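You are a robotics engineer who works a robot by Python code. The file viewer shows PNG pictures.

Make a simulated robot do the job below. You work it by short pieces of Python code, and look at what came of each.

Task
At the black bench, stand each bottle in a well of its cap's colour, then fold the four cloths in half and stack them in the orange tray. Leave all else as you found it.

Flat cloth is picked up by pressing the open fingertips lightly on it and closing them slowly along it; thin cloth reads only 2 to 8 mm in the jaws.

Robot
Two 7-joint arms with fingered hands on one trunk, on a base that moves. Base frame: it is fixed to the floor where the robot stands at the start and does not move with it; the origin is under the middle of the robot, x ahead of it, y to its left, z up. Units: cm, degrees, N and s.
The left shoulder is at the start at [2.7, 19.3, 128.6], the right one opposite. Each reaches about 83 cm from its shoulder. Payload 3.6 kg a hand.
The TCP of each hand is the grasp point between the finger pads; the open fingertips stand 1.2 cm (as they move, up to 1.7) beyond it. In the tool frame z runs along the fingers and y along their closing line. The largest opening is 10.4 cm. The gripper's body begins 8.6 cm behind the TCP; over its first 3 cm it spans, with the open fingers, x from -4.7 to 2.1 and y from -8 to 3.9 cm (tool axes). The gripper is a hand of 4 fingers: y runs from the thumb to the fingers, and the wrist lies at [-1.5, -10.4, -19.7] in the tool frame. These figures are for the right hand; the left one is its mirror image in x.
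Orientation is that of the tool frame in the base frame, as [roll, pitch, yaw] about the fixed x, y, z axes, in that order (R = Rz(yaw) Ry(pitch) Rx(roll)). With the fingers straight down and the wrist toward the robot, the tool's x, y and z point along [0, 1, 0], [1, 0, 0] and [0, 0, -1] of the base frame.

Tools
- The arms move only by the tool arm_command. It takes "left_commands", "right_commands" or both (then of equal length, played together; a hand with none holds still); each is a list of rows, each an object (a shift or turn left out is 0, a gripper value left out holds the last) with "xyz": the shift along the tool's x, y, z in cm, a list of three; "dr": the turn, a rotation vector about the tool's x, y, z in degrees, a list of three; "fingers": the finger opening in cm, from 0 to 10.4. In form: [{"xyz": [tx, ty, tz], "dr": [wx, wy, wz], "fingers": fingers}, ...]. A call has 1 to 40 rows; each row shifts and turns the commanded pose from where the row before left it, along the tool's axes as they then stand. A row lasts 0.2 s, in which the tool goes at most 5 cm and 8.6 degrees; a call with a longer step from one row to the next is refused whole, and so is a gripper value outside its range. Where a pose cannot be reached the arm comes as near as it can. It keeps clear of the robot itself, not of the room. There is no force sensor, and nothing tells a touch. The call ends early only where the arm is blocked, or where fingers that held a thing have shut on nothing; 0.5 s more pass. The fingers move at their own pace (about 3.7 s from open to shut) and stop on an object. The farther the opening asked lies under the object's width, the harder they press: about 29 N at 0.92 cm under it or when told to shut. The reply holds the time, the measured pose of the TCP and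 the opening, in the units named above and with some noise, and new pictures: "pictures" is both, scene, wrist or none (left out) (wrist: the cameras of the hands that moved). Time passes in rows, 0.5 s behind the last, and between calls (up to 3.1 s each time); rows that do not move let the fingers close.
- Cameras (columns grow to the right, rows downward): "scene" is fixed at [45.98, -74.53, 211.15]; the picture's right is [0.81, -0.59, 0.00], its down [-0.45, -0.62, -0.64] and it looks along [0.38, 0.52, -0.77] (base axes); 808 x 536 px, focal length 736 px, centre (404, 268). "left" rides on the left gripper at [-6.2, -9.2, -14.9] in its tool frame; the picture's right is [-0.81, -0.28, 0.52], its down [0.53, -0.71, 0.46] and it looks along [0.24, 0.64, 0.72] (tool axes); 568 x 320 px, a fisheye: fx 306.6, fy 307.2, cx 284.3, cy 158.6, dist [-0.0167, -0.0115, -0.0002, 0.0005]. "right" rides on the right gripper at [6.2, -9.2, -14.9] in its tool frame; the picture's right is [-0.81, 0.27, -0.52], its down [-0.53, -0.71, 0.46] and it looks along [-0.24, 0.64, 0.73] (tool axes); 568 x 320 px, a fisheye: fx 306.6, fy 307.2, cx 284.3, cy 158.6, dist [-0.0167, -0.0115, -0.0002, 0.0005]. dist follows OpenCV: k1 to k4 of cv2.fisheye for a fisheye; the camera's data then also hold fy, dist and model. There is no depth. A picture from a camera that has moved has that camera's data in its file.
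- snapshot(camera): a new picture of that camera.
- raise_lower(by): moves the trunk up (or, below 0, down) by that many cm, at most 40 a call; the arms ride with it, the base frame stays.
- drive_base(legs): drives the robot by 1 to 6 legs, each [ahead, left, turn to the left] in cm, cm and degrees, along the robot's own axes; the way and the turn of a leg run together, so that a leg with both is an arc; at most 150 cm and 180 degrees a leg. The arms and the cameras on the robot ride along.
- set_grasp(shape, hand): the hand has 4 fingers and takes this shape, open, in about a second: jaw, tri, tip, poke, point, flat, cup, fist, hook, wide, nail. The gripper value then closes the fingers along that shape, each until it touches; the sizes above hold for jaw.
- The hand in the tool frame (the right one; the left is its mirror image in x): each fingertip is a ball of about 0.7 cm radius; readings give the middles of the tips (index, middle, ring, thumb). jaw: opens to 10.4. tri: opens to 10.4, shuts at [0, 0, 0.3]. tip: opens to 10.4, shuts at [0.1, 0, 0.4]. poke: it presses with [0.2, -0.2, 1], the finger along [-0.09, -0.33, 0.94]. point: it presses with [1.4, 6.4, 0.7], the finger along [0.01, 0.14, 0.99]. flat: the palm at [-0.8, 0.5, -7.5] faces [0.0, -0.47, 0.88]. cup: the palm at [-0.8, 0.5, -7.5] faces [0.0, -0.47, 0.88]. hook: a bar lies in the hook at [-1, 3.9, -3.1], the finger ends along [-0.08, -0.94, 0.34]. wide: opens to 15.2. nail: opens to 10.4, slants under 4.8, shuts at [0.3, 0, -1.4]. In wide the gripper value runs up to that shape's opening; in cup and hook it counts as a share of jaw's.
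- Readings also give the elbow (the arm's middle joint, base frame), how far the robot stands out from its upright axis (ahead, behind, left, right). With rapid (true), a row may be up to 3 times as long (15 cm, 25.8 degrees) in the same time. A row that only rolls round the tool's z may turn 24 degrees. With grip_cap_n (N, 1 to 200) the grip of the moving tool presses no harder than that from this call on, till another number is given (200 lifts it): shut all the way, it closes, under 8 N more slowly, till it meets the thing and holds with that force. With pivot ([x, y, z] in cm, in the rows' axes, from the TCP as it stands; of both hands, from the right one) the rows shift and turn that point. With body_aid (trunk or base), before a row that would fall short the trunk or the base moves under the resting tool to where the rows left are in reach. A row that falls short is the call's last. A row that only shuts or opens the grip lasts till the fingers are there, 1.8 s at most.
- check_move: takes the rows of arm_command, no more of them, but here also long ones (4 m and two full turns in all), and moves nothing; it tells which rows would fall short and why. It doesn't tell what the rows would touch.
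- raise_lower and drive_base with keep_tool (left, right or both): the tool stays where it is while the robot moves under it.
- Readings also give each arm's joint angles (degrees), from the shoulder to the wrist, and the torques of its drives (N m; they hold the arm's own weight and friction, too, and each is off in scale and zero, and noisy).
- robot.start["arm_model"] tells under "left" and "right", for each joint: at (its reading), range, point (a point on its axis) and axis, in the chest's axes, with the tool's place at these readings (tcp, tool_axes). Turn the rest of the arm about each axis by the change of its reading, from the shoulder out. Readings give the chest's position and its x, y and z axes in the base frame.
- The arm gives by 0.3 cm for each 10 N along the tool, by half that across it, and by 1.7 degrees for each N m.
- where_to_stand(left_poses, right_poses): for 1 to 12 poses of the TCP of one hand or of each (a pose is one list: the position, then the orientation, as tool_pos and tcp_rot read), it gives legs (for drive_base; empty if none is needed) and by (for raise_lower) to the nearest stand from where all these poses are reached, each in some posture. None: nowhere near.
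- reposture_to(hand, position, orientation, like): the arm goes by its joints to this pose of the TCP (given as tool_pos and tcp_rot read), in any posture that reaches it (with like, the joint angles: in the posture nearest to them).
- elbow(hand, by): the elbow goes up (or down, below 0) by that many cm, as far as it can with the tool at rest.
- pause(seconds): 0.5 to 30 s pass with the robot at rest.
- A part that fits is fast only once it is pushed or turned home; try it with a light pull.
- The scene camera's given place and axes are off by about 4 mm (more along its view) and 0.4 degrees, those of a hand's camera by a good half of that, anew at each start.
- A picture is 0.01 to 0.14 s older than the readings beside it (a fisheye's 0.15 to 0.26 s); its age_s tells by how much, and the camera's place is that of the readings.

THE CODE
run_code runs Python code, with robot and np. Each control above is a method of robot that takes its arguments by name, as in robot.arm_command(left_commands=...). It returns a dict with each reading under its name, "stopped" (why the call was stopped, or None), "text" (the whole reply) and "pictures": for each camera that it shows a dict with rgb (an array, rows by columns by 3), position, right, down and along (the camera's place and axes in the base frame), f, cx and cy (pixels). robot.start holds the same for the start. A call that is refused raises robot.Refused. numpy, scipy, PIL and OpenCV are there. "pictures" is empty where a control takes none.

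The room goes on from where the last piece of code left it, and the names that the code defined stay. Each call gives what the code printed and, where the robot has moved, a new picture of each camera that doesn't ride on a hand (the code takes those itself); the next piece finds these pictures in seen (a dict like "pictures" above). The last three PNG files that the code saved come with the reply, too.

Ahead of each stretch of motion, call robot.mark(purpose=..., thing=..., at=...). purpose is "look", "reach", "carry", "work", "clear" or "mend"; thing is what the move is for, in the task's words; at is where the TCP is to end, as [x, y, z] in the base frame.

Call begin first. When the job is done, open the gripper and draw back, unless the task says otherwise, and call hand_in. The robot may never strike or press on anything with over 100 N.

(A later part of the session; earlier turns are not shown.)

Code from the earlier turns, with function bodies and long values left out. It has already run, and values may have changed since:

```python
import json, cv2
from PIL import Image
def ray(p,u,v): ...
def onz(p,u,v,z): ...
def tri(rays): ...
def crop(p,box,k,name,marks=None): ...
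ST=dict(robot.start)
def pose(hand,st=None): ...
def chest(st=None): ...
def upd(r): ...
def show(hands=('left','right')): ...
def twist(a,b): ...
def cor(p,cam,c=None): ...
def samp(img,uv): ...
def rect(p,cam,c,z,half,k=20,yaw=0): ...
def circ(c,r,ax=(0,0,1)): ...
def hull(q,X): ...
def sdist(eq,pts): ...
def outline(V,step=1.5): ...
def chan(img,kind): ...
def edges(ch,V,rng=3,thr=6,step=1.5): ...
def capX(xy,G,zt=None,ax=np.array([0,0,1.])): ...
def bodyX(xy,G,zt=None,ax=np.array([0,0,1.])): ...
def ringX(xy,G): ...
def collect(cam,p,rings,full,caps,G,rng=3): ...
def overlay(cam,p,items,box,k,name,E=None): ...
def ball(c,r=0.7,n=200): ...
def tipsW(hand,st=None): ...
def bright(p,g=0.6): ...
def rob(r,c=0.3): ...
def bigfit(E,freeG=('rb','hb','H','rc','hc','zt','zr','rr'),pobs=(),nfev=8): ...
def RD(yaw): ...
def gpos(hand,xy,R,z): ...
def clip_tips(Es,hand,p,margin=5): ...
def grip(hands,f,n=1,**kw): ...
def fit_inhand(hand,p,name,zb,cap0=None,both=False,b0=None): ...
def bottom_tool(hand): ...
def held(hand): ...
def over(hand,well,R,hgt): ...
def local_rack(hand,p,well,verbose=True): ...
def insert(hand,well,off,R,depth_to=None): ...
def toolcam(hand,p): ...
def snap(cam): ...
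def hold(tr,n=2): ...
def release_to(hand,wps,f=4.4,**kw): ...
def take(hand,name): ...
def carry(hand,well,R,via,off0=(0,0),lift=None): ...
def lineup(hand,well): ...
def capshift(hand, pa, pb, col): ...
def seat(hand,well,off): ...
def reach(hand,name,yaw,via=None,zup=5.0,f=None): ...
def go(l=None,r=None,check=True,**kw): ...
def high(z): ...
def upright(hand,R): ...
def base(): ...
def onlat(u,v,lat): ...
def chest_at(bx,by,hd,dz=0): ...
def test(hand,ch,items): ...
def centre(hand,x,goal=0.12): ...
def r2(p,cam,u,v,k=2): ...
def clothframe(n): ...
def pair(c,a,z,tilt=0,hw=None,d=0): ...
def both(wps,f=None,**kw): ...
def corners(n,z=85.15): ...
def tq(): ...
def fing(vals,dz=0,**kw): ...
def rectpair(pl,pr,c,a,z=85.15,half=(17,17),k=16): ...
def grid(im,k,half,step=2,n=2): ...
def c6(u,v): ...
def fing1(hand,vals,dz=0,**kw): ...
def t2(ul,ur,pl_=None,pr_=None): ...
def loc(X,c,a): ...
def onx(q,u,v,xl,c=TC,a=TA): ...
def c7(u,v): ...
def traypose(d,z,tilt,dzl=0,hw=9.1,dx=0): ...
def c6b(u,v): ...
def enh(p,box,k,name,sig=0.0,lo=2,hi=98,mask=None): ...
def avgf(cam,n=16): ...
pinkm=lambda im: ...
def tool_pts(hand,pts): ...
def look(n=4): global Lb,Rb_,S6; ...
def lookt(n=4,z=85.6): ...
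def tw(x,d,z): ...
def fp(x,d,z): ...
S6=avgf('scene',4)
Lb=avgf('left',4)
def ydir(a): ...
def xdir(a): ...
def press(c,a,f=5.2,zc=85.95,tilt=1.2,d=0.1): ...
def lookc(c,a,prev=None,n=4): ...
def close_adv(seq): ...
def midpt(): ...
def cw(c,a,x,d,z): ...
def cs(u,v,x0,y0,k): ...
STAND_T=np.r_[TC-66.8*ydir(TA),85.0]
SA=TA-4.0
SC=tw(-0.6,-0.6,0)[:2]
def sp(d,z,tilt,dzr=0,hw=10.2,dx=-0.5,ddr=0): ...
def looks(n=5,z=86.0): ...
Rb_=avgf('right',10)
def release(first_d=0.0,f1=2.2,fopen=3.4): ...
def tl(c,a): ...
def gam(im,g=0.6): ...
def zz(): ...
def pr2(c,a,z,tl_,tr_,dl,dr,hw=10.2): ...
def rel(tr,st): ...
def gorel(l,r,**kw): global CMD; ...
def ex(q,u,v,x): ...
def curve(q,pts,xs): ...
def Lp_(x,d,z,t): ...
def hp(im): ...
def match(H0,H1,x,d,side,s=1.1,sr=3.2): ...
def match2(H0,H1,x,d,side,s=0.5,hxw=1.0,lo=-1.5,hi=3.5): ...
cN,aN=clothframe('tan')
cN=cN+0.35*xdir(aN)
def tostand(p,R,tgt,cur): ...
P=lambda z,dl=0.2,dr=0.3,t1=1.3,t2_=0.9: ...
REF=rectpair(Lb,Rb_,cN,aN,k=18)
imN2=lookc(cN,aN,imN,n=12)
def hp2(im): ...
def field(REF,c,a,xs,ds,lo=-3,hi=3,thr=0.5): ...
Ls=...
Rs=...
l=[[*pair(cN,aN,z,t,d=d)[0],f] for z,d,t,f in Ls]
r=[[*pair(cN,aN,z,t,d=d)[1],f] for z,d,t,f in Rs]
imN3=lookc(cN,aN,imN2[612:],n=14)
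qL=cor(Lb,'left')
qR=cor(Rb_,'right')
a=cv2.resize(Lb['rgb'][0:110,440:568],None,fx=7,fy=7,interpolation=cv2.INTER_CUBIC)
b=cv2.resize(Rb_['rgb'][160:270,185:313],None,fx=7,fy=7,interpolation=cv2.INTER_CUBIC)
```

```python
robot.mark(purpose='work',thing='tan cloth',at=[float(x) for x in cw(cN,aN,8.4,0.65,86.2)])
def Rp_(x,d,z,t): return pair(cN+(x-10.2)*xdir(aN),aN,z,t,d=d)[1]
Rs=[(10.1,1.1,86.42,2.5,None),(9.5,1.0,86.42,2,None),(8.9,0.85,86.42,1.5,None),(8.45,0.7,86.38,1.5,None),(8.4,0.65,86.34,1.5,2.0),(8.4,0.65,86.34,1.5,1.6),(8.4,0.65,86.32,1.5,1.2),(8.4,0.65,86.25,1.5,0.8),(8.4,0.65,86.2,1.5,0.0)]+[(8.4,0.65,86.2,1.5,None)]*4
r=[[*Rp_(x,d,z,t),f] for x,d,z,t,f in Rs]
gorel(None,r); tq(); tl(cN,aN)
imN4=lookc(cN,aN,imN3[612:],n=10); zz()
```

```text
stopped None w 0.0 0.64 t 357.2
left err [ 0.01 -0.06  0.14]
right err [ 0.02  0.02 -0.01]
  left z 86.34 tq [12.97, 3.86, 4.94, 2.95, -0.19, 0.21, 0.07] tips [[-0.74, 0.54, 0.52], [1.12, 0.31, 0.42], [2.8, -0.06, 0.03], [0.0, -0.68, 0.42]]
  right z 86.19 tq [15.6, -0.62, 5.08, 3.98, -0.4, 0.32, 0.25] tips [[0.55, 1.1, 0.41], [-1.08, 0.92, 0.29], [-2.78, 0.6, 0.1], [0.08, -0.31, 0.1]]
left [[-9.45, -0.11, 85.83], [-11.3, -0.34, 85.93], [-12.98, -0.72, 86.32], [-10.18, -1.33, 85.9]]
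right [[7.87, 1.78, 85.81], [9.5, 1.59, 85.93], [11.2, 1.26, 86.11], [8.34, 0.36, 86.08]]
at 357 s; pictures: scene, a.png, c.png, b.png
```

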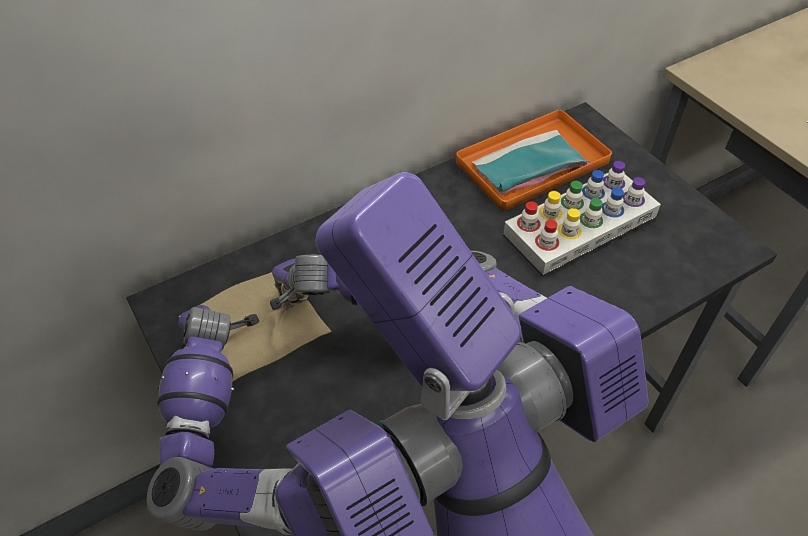

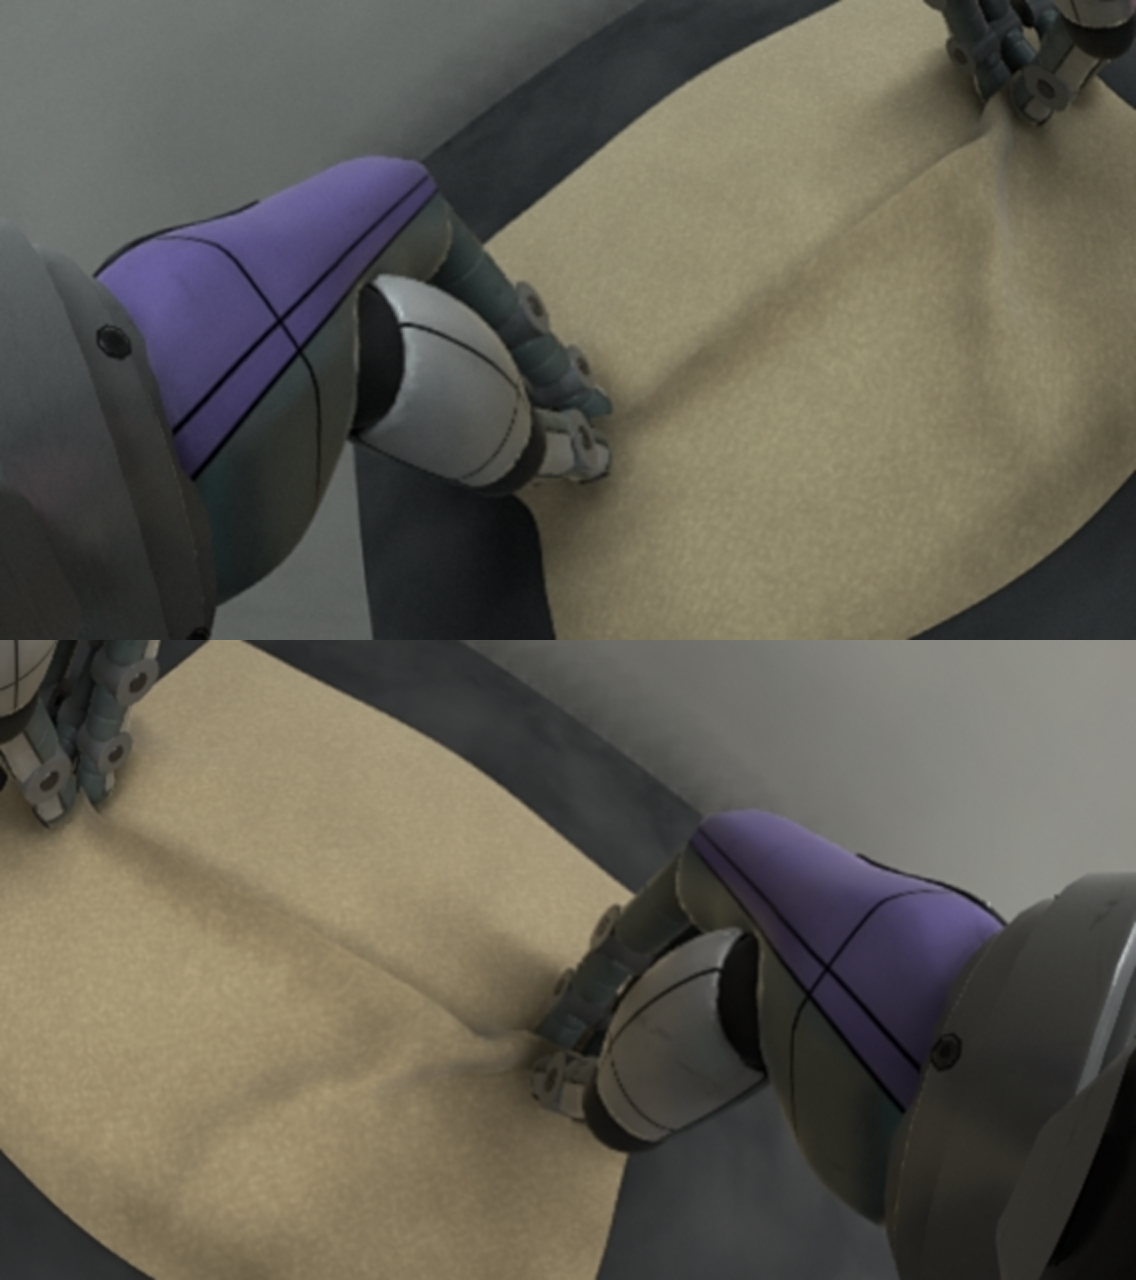

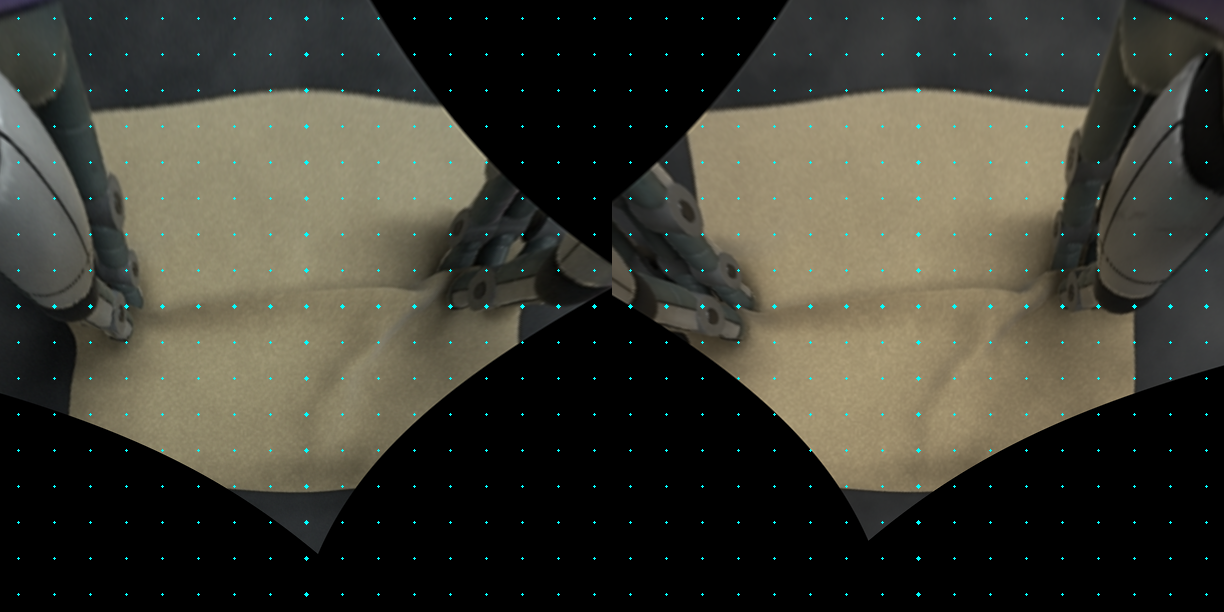

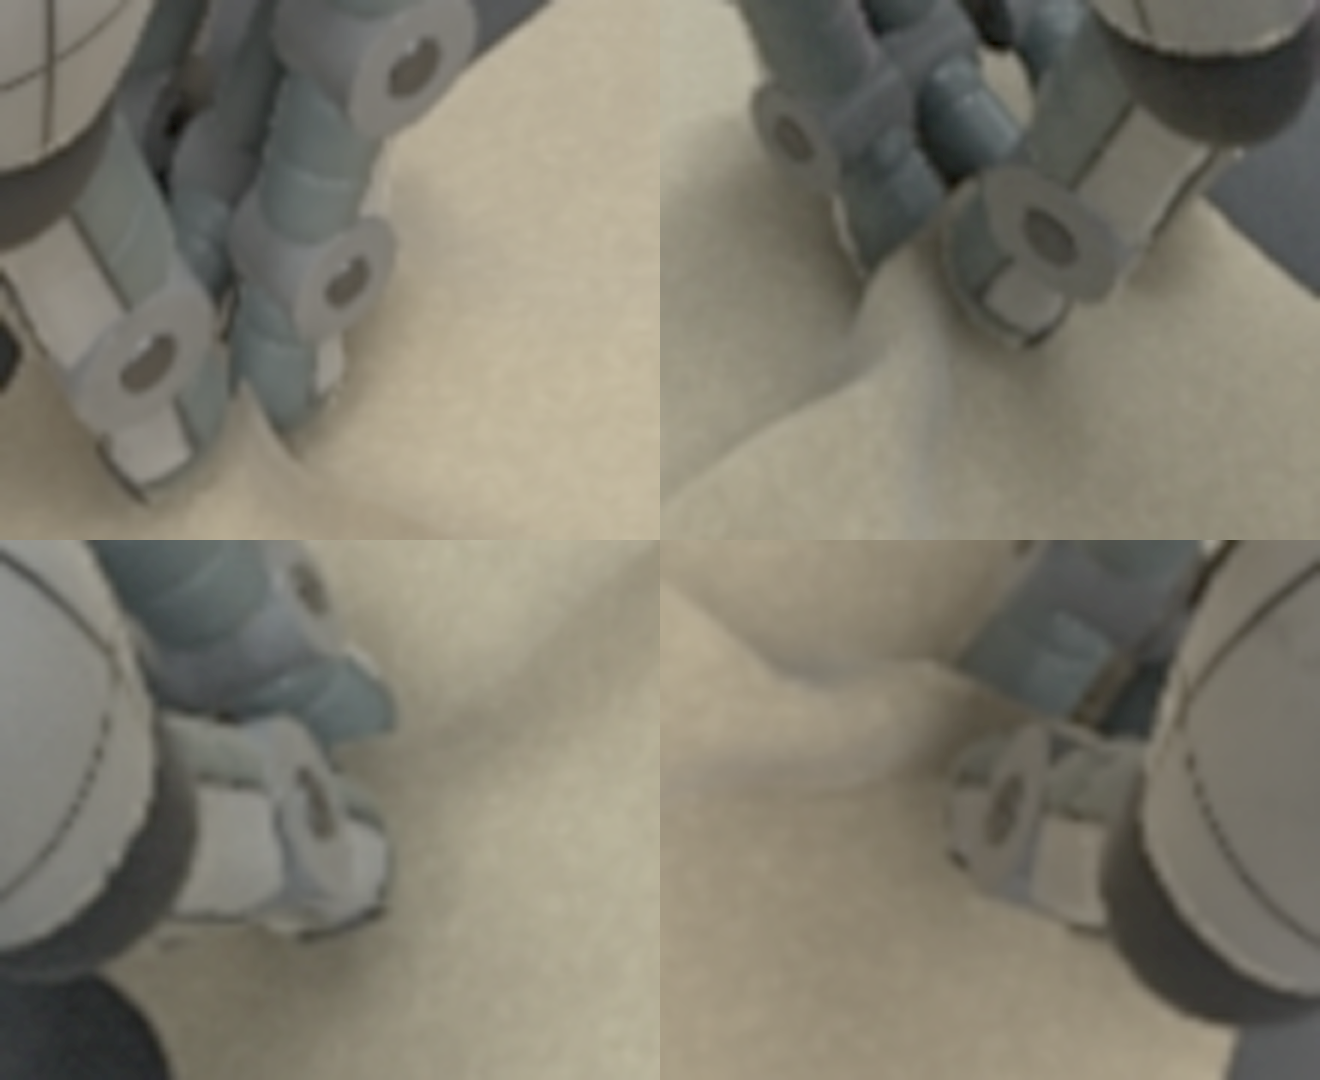

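```python
robot.mark(purpose='carry',thing='tan cloth',at=[float(x) for x in cw(cN,aN,-0.6,0,91)])
l=[];r=[]
zs=[86.55,87.1,87.9,88.9,90,91,91,91]
for i,z in enumerate(zs):
    s=min(1,(z-86.2)/4.8)
    l.append([*pair(cN,aN,z,1.5,d=-0.6+0.3*s)[0],None]); r.append([*Rp_(8.4+0.5*s,0.65-0.3*s,z,1.5),None])
gorel(l,r); tq()
imN5=lookc(cN,aN,None,n=8); zz()
```

```text
stopped None w 0.0 0.46 t 358.9
left err [-0.05 -0.01 -0.12]
right err [-0.08  0.03 -0.11]
  left z 90.88 tq [15.67, 4.1, 6.06, 3.6, -0.38, 0.41, 0.08] tips [[-0.74, 0.54, 0.52], [1.12, 0.31, 0.42], [2.8, -0.06, 0.03], [0.0, -0.68, 0.42]]
  right z 90.89 tq [17.17, -0.62, 6.2, 2.86, -0.71, 0.17, 0.15] tips [[0.68, 0.99, 0.31], [-1.2, 0.69, 0.32], [-2.81, 0.47, 0.12], [0.2, -0.29, 0.12]]
at 359 s; pictures: scene, a.png, c.png, b.png
```

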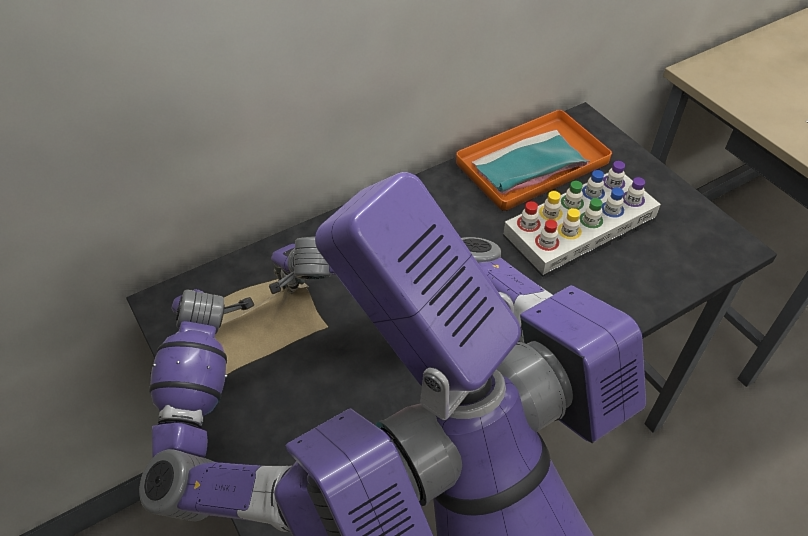

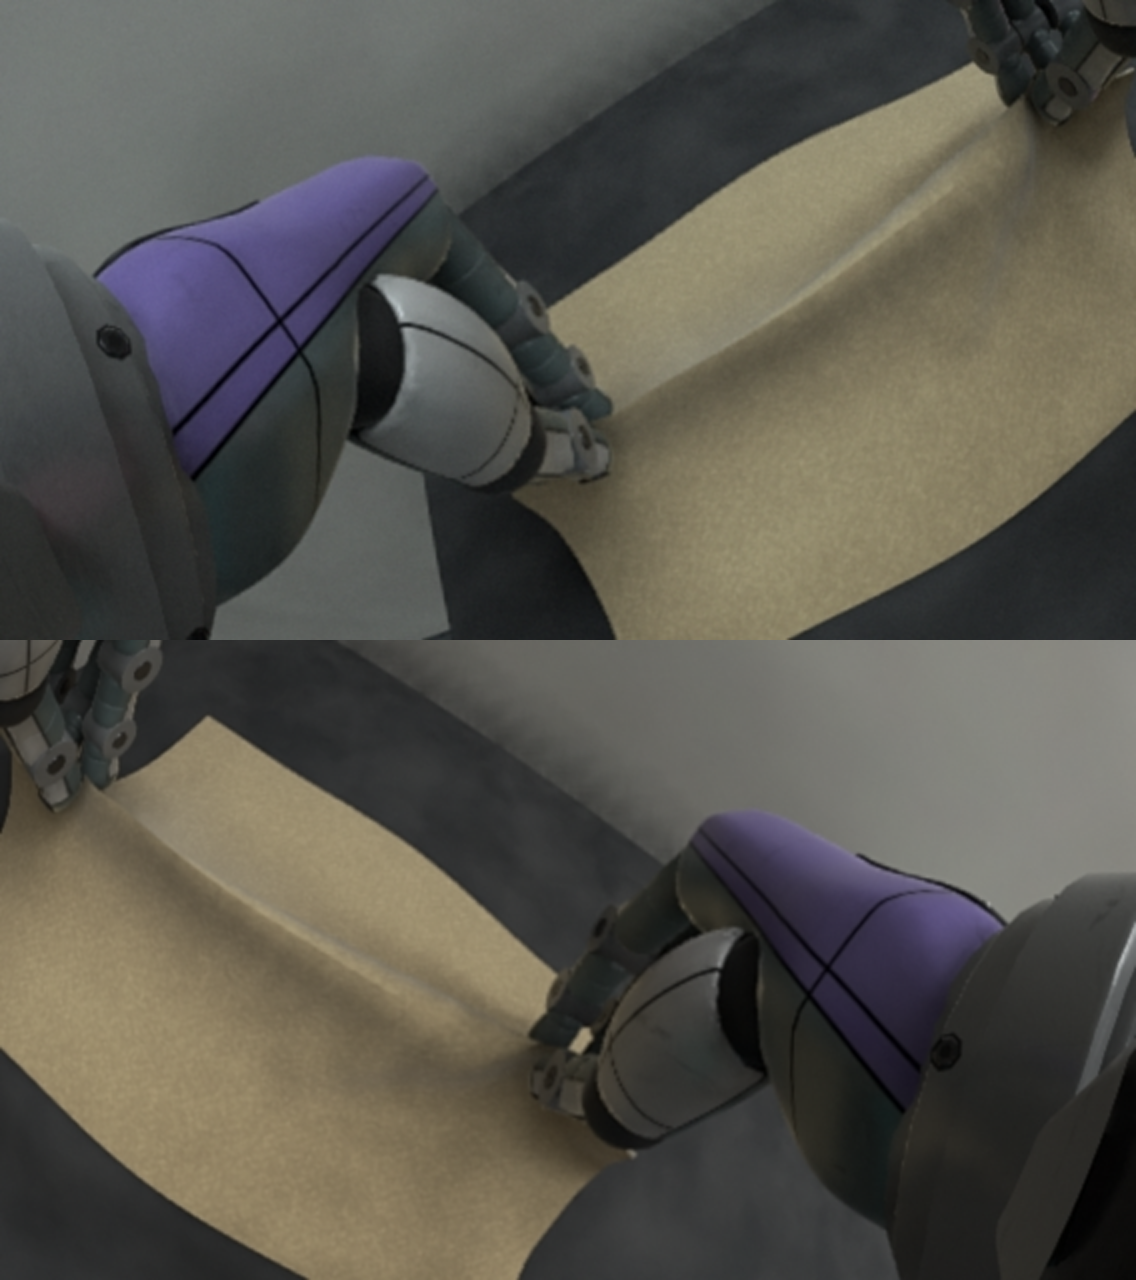

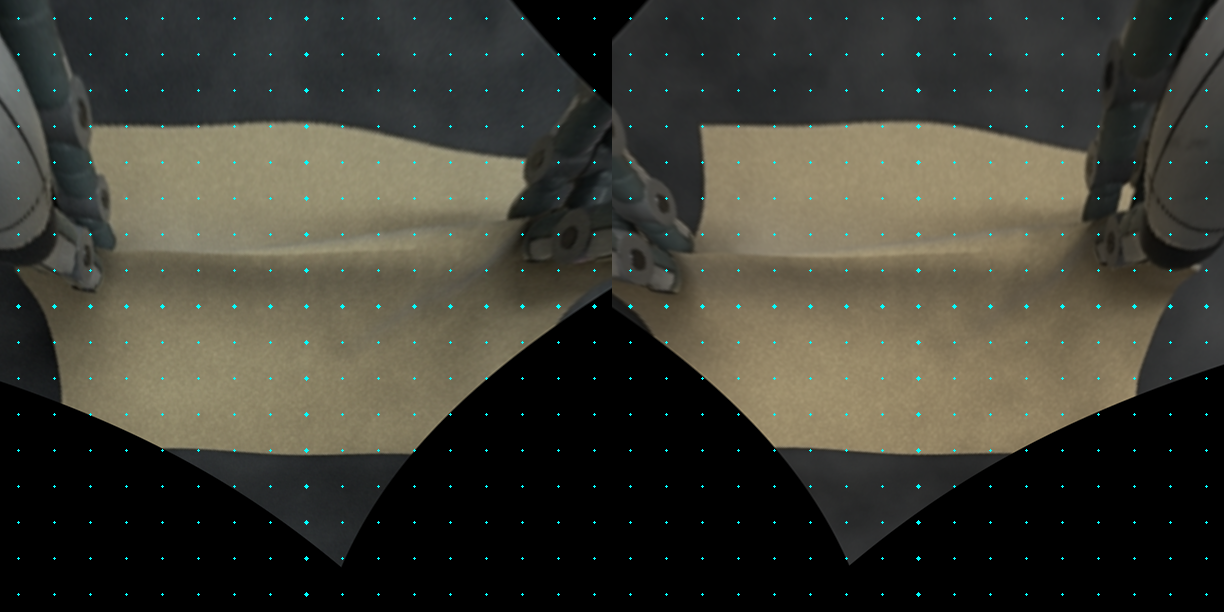

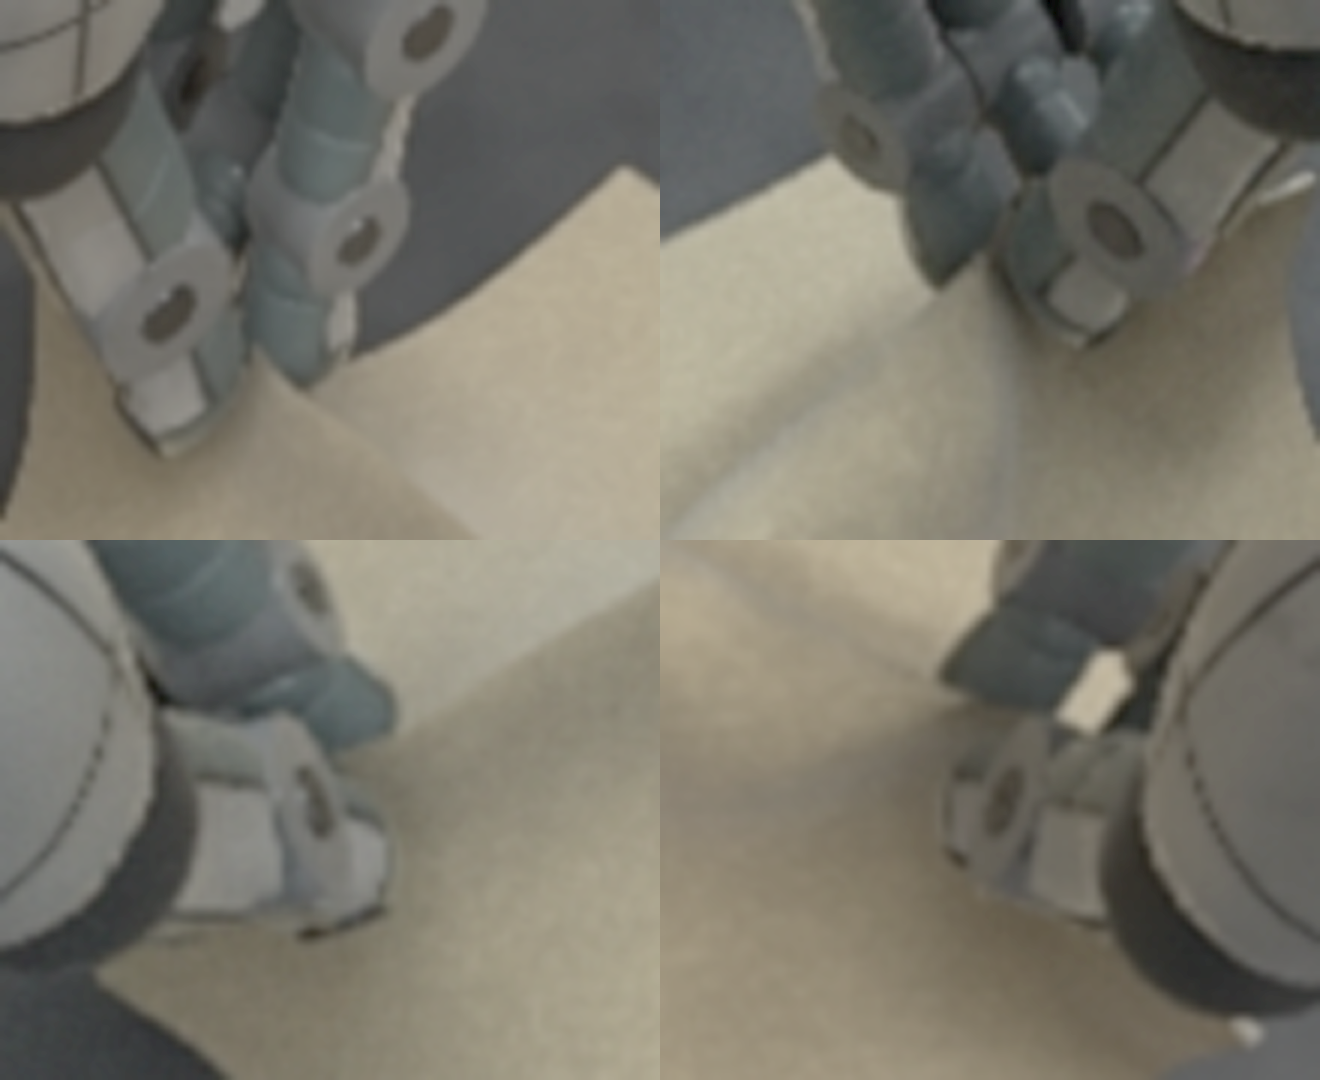

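```python
bo,bR=base(); hd=ST['robot x, y, heading'][2]
F=pair((bo+bR@np.array([61,2,0]))[:2],hd-90,104.8,hw=9.6)
robot.mark(purpose='carry',thing='tan cloth',at=[float(x) for x in (F[0][0]+F[1][0])/2])
l,r=both([pair(cN-0.6*xdir(aN),aN,102.5,0.5,d=0,hw=9.58),F],v=2.2,acc=0.6,vend=0.3,blend=3)
go(hold(l,2),hold(r,2))
look(3)
def tanfrac(p): 
    im=p['rgb'].astype(int); return float(((im[...,0]>im[...,2]+12)&(im[...,0]>70)).mean())
print(tanfrac(Lb),tanfrac(Rb_)); show(); crop(bright(S6,0.8),(200,160,420,400),4,'b.png')
```

```text
check: ['every row is in reach']
left rows 16 err [-0.01 -0.03 -0.01] 0.3 w 0.0
right rows 16 err [ 0.04  0.04 -0.02] 0.3 w 0.46
0.12129731514084507 0.13363226232394365
left [74.86, 15.38, 104.79] [179.8, 0.2, 176.8] w 0.0 q [93.1, 27.6, -47.5, 95.0, 40.2, -96.2, 44.1] el [53.1, -11.0, 110.4]
right [94.08, 14.41, 104.78] [-179.7, 0.0, 176.9] w 0.46 q [102.9, 27.1, -62.4, 92.0, 47.5, -90.9, 53.5] el [116.0, -13.2, 114.5]
t 362.2 base [83.15, -46.13, 86.9] chest [83.21, -41.71, 120.46] [0.0506, 0.8994, -0.4343] [-42.9, 10.7] [66.0, 26.0, 40.0, 39.0]
at 363 s; pictures: scene, a.png, b.png
```

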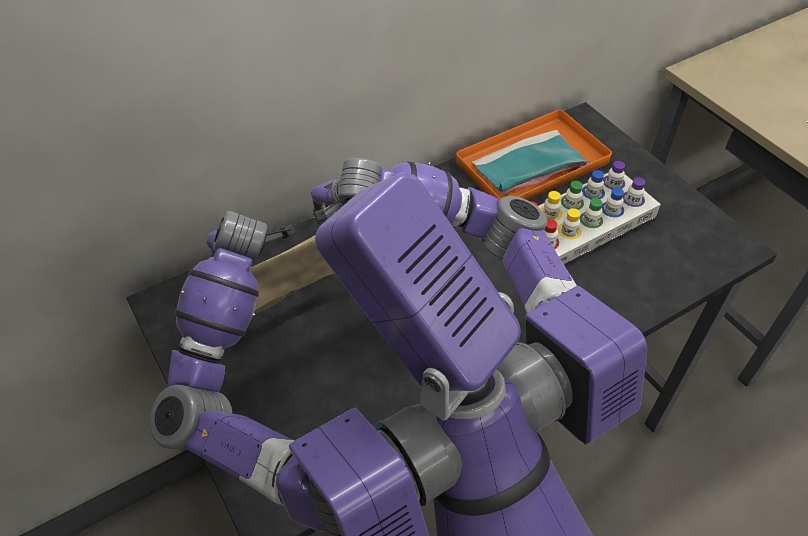

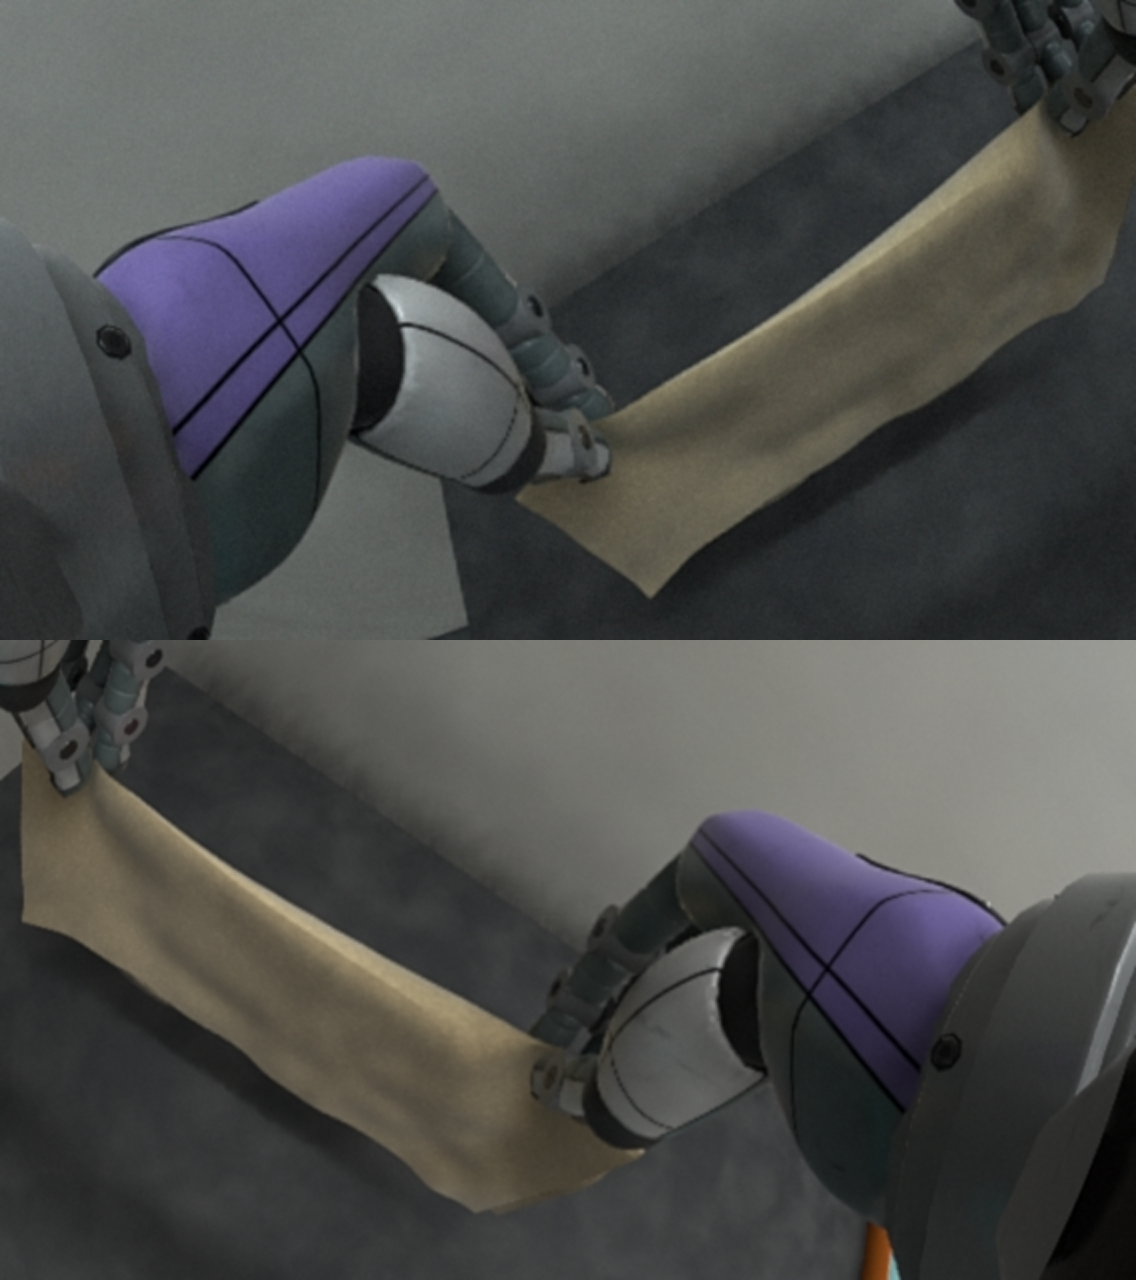

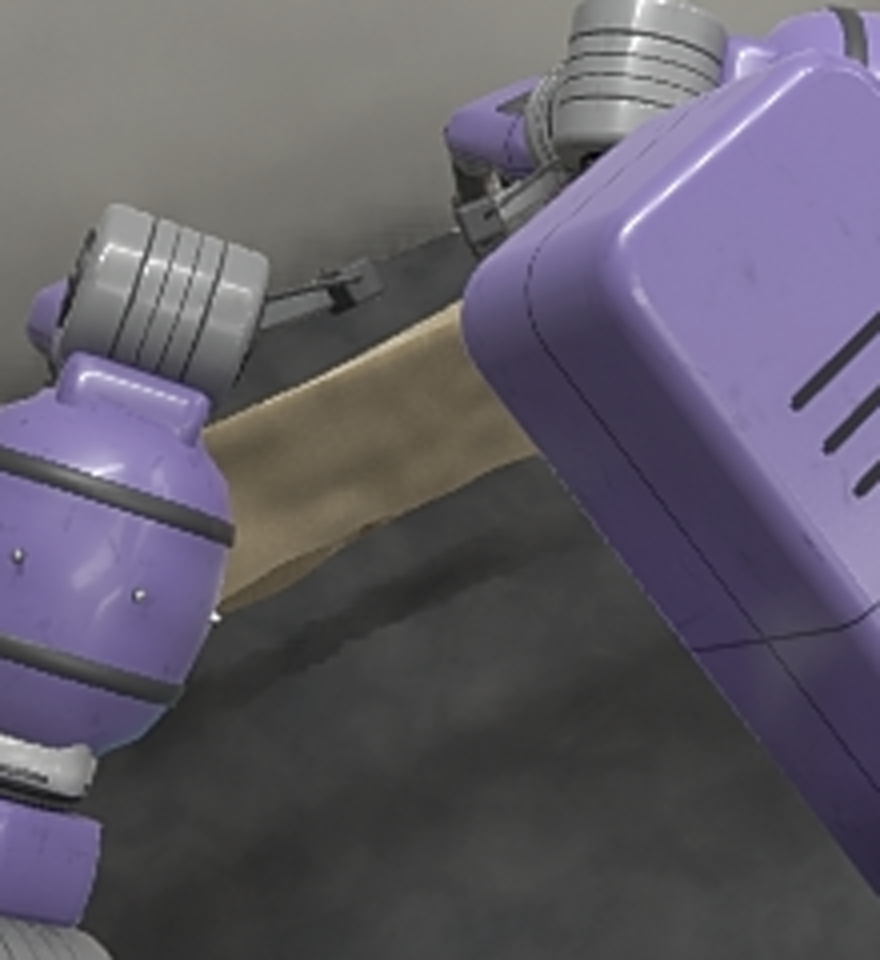

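```python
cur=ST['robot x, y, heading']
robot.mark(purpose='carry',thing='tan cloth',at=[float(x) for x in np.r_[np.array(STAND_T[:2])+61*ydir(-5)-2*xdir(-5),104.8]])
o=upd(robot.drive_base(legs=[twist(cur,STAND_T)])); print(o['stopped']); show(); 
looks(8,z=86.8)
print([np.round(loc(pose(h)[0],SC,SA),2) for h in('left','right')])
```

```text
None
left [145.27, 14.79, 104.79] [179.8, 0.2, 174.4] w 0.0 q [93.1, 27.6, -47.5, 94.9, 40.3, -96.2, 44.1] el [122.4, -10.6, 110.4]
right [164.4, 13.04, 104.78] [-179.7, 0.0, 174.6] w 0.46 q [102.9, 27.0, -62.4, 92.0, 47.5, -90.9, 53.5] el [185.2, -15.4, 114.5]
t 369.6 base [150.66, -47.43, 84.3] chest [151.23, -42.58, 120.46] [0.0879, 0.8964, -0.4344] [-42.8, 10.8] [66.0, 26.0, 40.0, 39.0]
[array([ -9.69,  -6.16, 104.79]), array([  9.48,  -4.89, 104.78])]
at 371 s; pictures: scene, a.png, b.png, c.png
```

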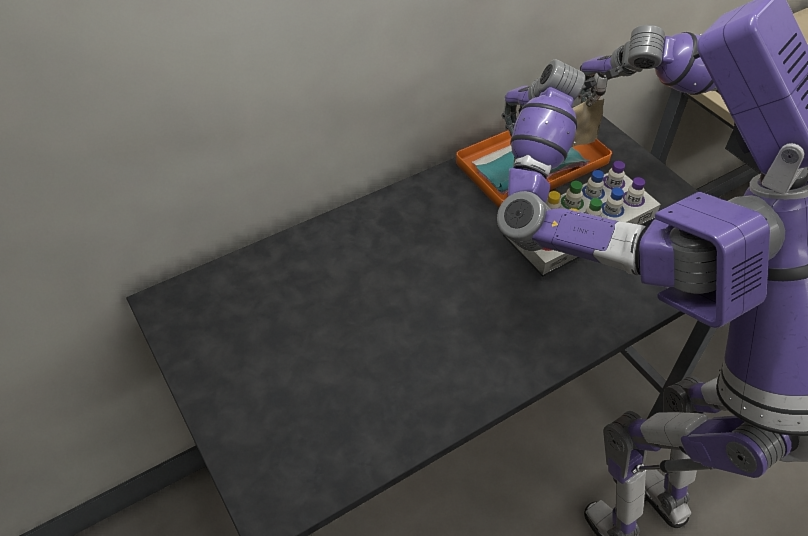

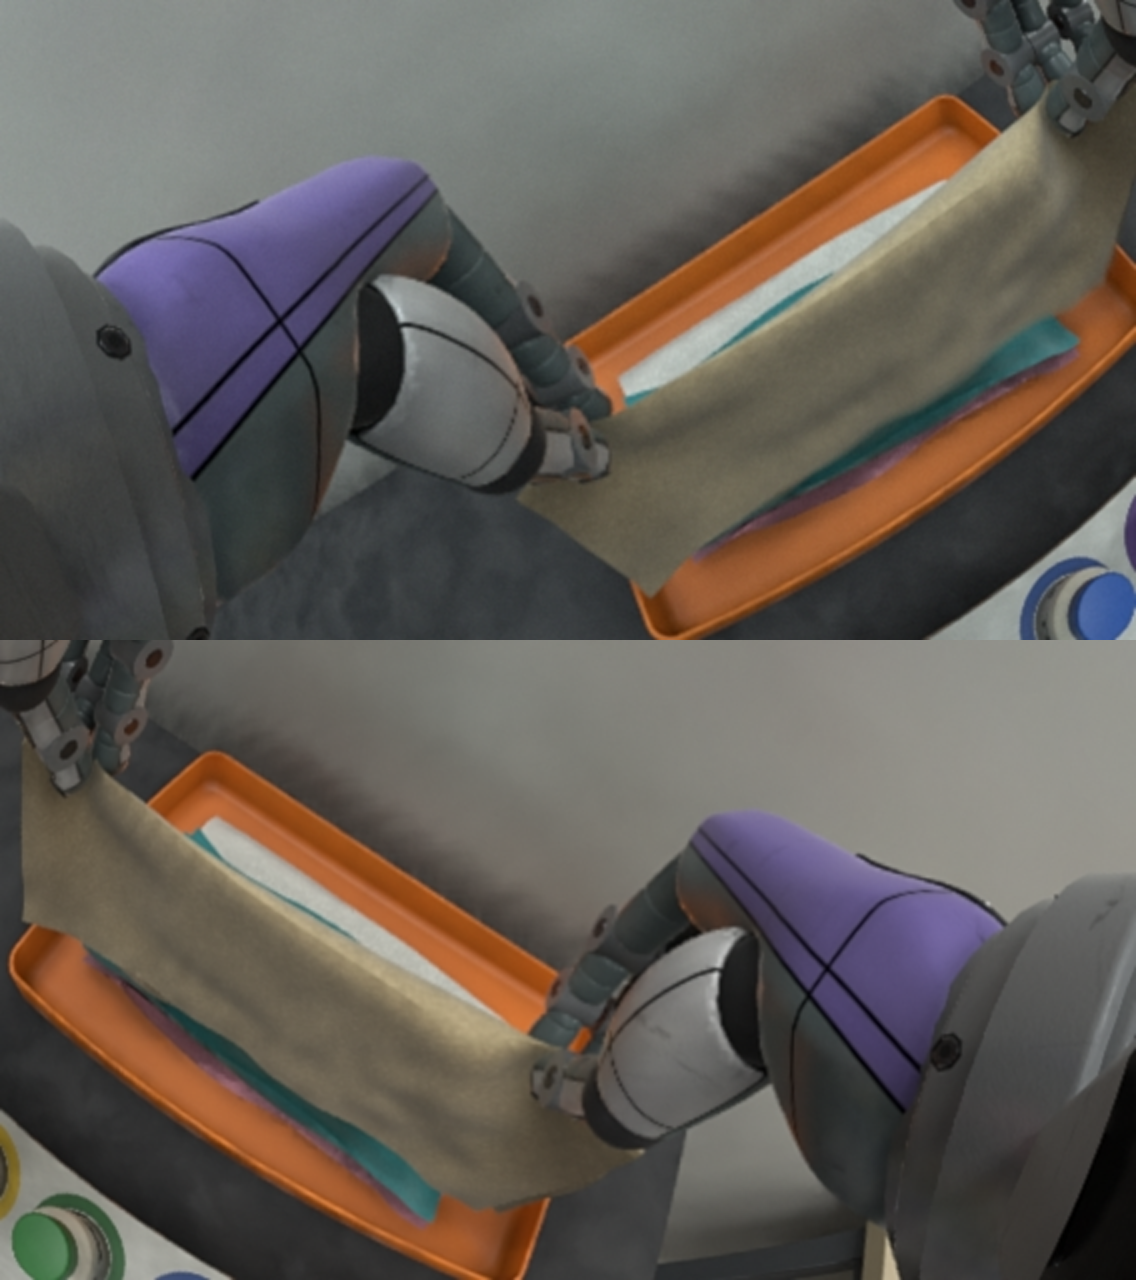

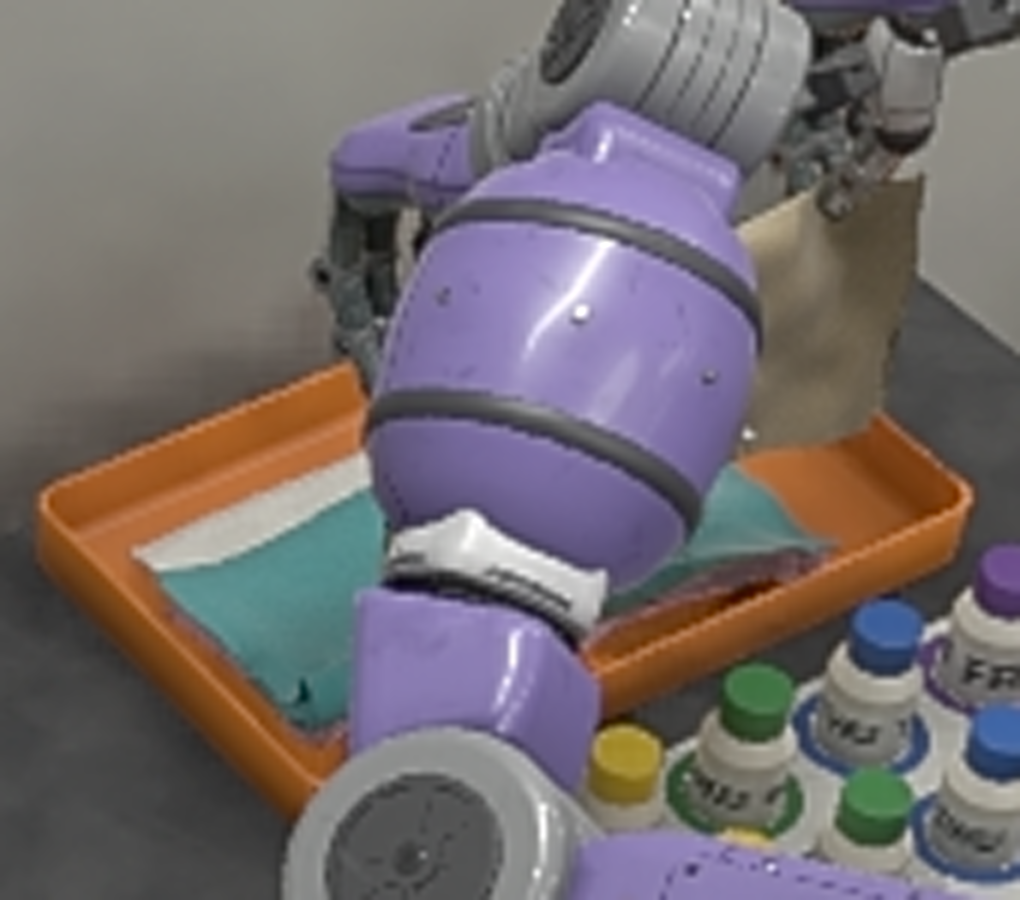

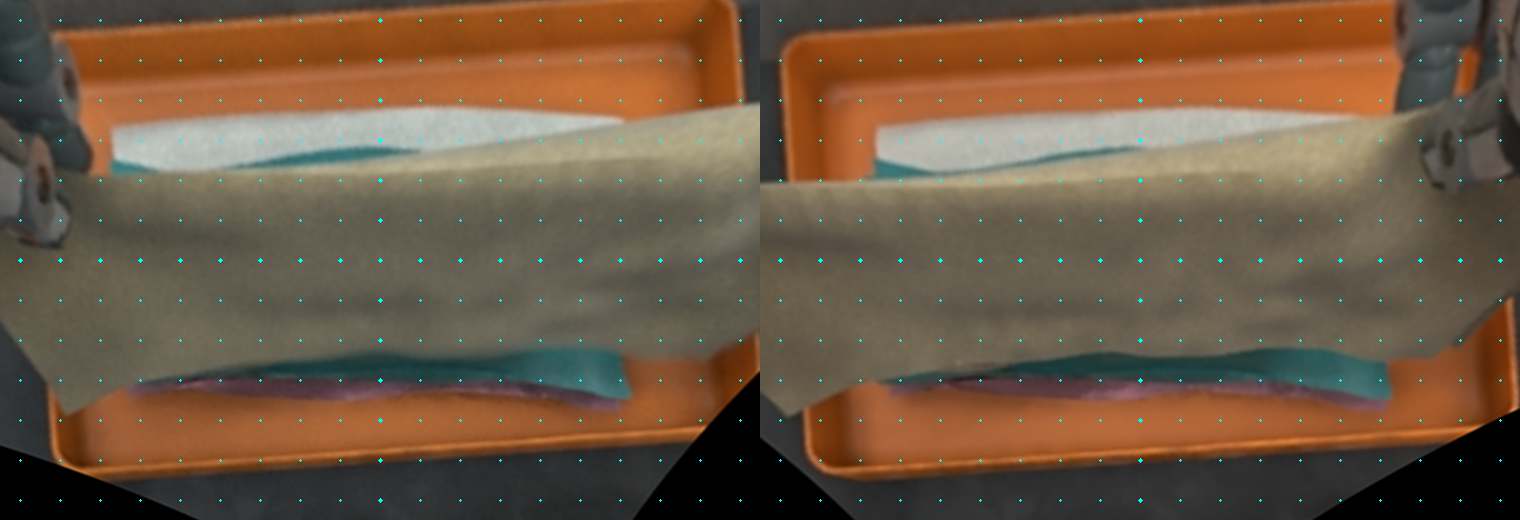

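```python
for n,a,b in[('NL',(651,597),(24,280)),('NR',(1103,282),(478,572)),('NR2',(1103,282),(497,571))]:
    X,e=t2(a,b); print(n,np.round(loc(X,SC,SA),2),e)
qS=cor(S6,'scene')
for n,s,b in[('NR',(872,430),(478,572)),('NRb',(872,430),(497,571)),('top',(922,178),(643,513))]:
    X,e=tri([ray(qS,450+s[0]/6-.5,70+s[1]/6-.5),r2(Rb_,'right',*b)]); print(n,np.round(loc(X,SC,SA),2),e)
ch=chest()
for hd,i in(('left',0),('right',1)):
    test(hd,ch,[(str((d,z,t)),*sp(d,z,t,hw=9.6,dx=-0.6)[i]) for d,z,t in[(5,91,0),(6.5,89,0),(7.5,88.5,0),(7.5,88.5,5),(8.5,88.5,5)]])
a=gam(cv2.resize(Rb_['rgb'][235:305,200:330],None,fx=8,fy=8,interpolation=cv2.INTER_CUBIC)); b=gam(cv2.resize(Lb['rgb'][240:310,250:380],None,fx=8,fy=8,interpolation=cv2.INTER_CUBIC))
Image.fromarray(np.vstack([a,b])).save('b.png')
```

```text
NL [-12.88  -9.3   93.96] [0.05, 0.05]
NR [12.95 -6.67 92.43] [0.04, 0.04]
NR2 [14.93 -5.4  89.21] [0.3, 0.3]
NR [12.88 -6.69 92.66] [0.0, 0.0]
NRb [14.09 -5.69 91.42] [0.12, 0.12]
top [ 13.37  -5.6  104.31] [0.09, 0.09]
  left (5, 91, 0) z=91 err=0.00 q=[ 92  14 -52  52  37 -64  26] elbow=[130. -10. 109.]
  left (6.5, 89, 0) z=89 err=0.00 q=[ 93  10 -52  40  37 -58  22] elbow=[132.  -9. 109.]
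  left (7.5, 88.5, 0) z=88 err=0.00 q=[ 96   6 -52  30  39 -54  18] elbow=[134.  -9. 111.]
  left (7.5, 88.5, 5) z=88 err=0.00 q=[ 91  11 -53  43  34 -53  25] elbow=[132. -10. 108.]
  left (8.5, 88.5, 5) z=88 err=0.00 q=[ 93   8 -52  35  35 -50  22] elbow=[133.  -9. 109.]
  right (5, 91, 0) z=91 err=0.00 q=[ 97  14 -68  55  40 -65  46] elbow=[178. -14. 111.]
  right (6.5, 89, 0) z=89 err=0.00 q=[ 97   9 -68  45  40 -60  42] elbow=[176. -13. 110.]
  right (7.5, 88.5, 0) z=88 err=0.00 q=[ 98   6 -68  37  41 -56  38] elbow=[174. -13. 111.]
  right (7.5, 88.5, 5) z=88 err=0.00 q=[ 95  10 -69  47  35 -56  46] elbow=[176. -14. 110.]
  right (8.5, 88.5, 5) z=88 err=0.00 q=[ 96   8 -69  40  36 -53  43] elbow=[175. -13. 110.]
at 371 s; pictures: b.png
```

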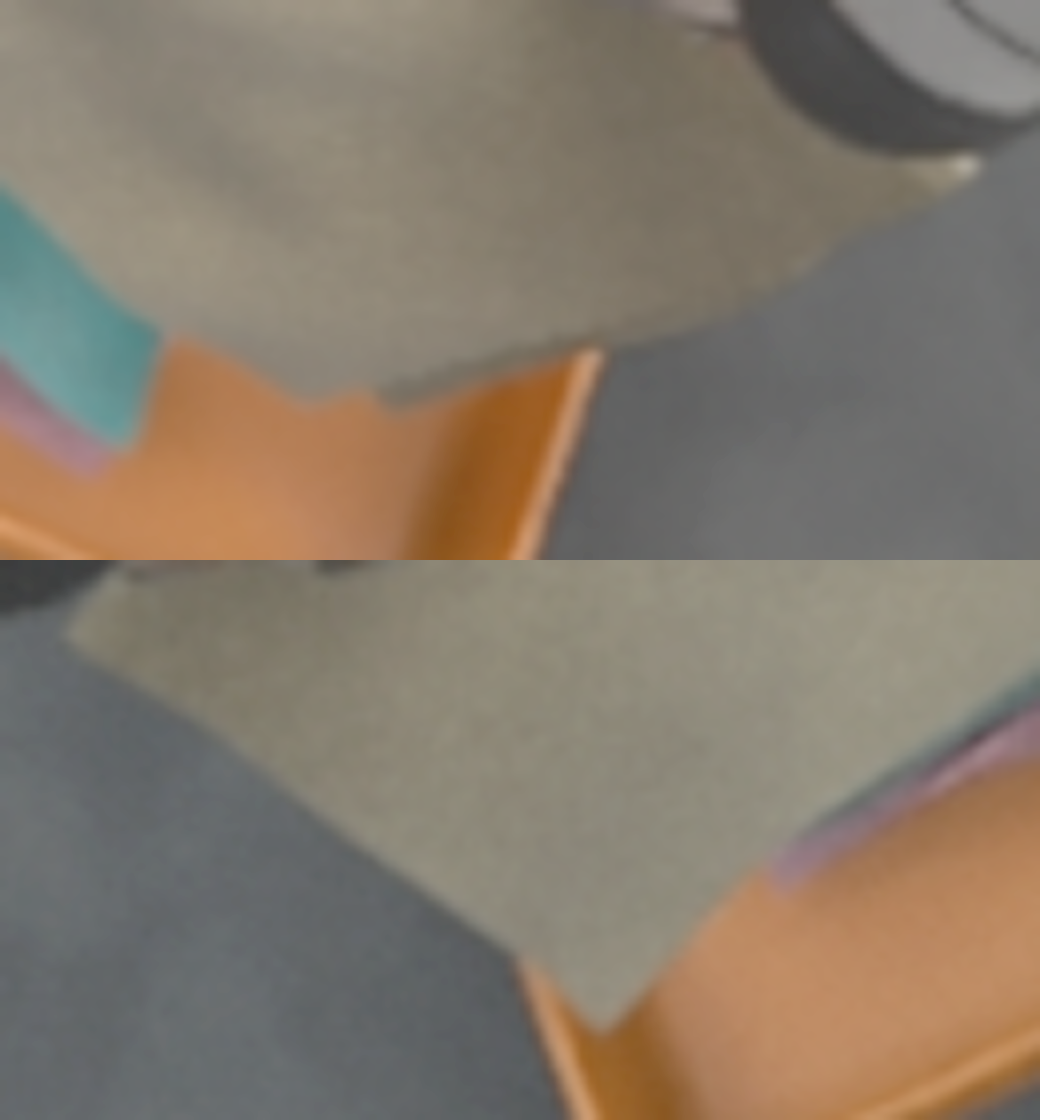

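```python
robot.mark(purpose='carry',thing='tan cloth',at=[float(x) for x in cw(SC,SA,-0.4,-2.5,98.4)])
S2=lambda a,b: (sp(*a,hw=9.6,dx=-0.4)[0],sp(*b,hw=9.6,dx=-0.4)[1])
W=[S2((-2.3,103.0,0),(-3.2,103.0,0)),S2((-2.2,100.5,0),(-3.2,100.8,0)),S2((-1.9,98.4,0),(-3.0,99.0,0))]
l,r=both(W,v=1.1,acc=0.4,vend=0.3,blend=1.5)
go(hold(l,3),hold(r,3)); looks(8,z=87.0)
```

```text
check: ['every row is in reach']
left rows 14 err [ 0.04 -0.03  0.03] 0.2 w 0.0
right rows 14 err [ 0.01 -0.05  0.01] 0.24 w 0.46
at 374 s; pictures: scene, a.png, b.png, c.png
```

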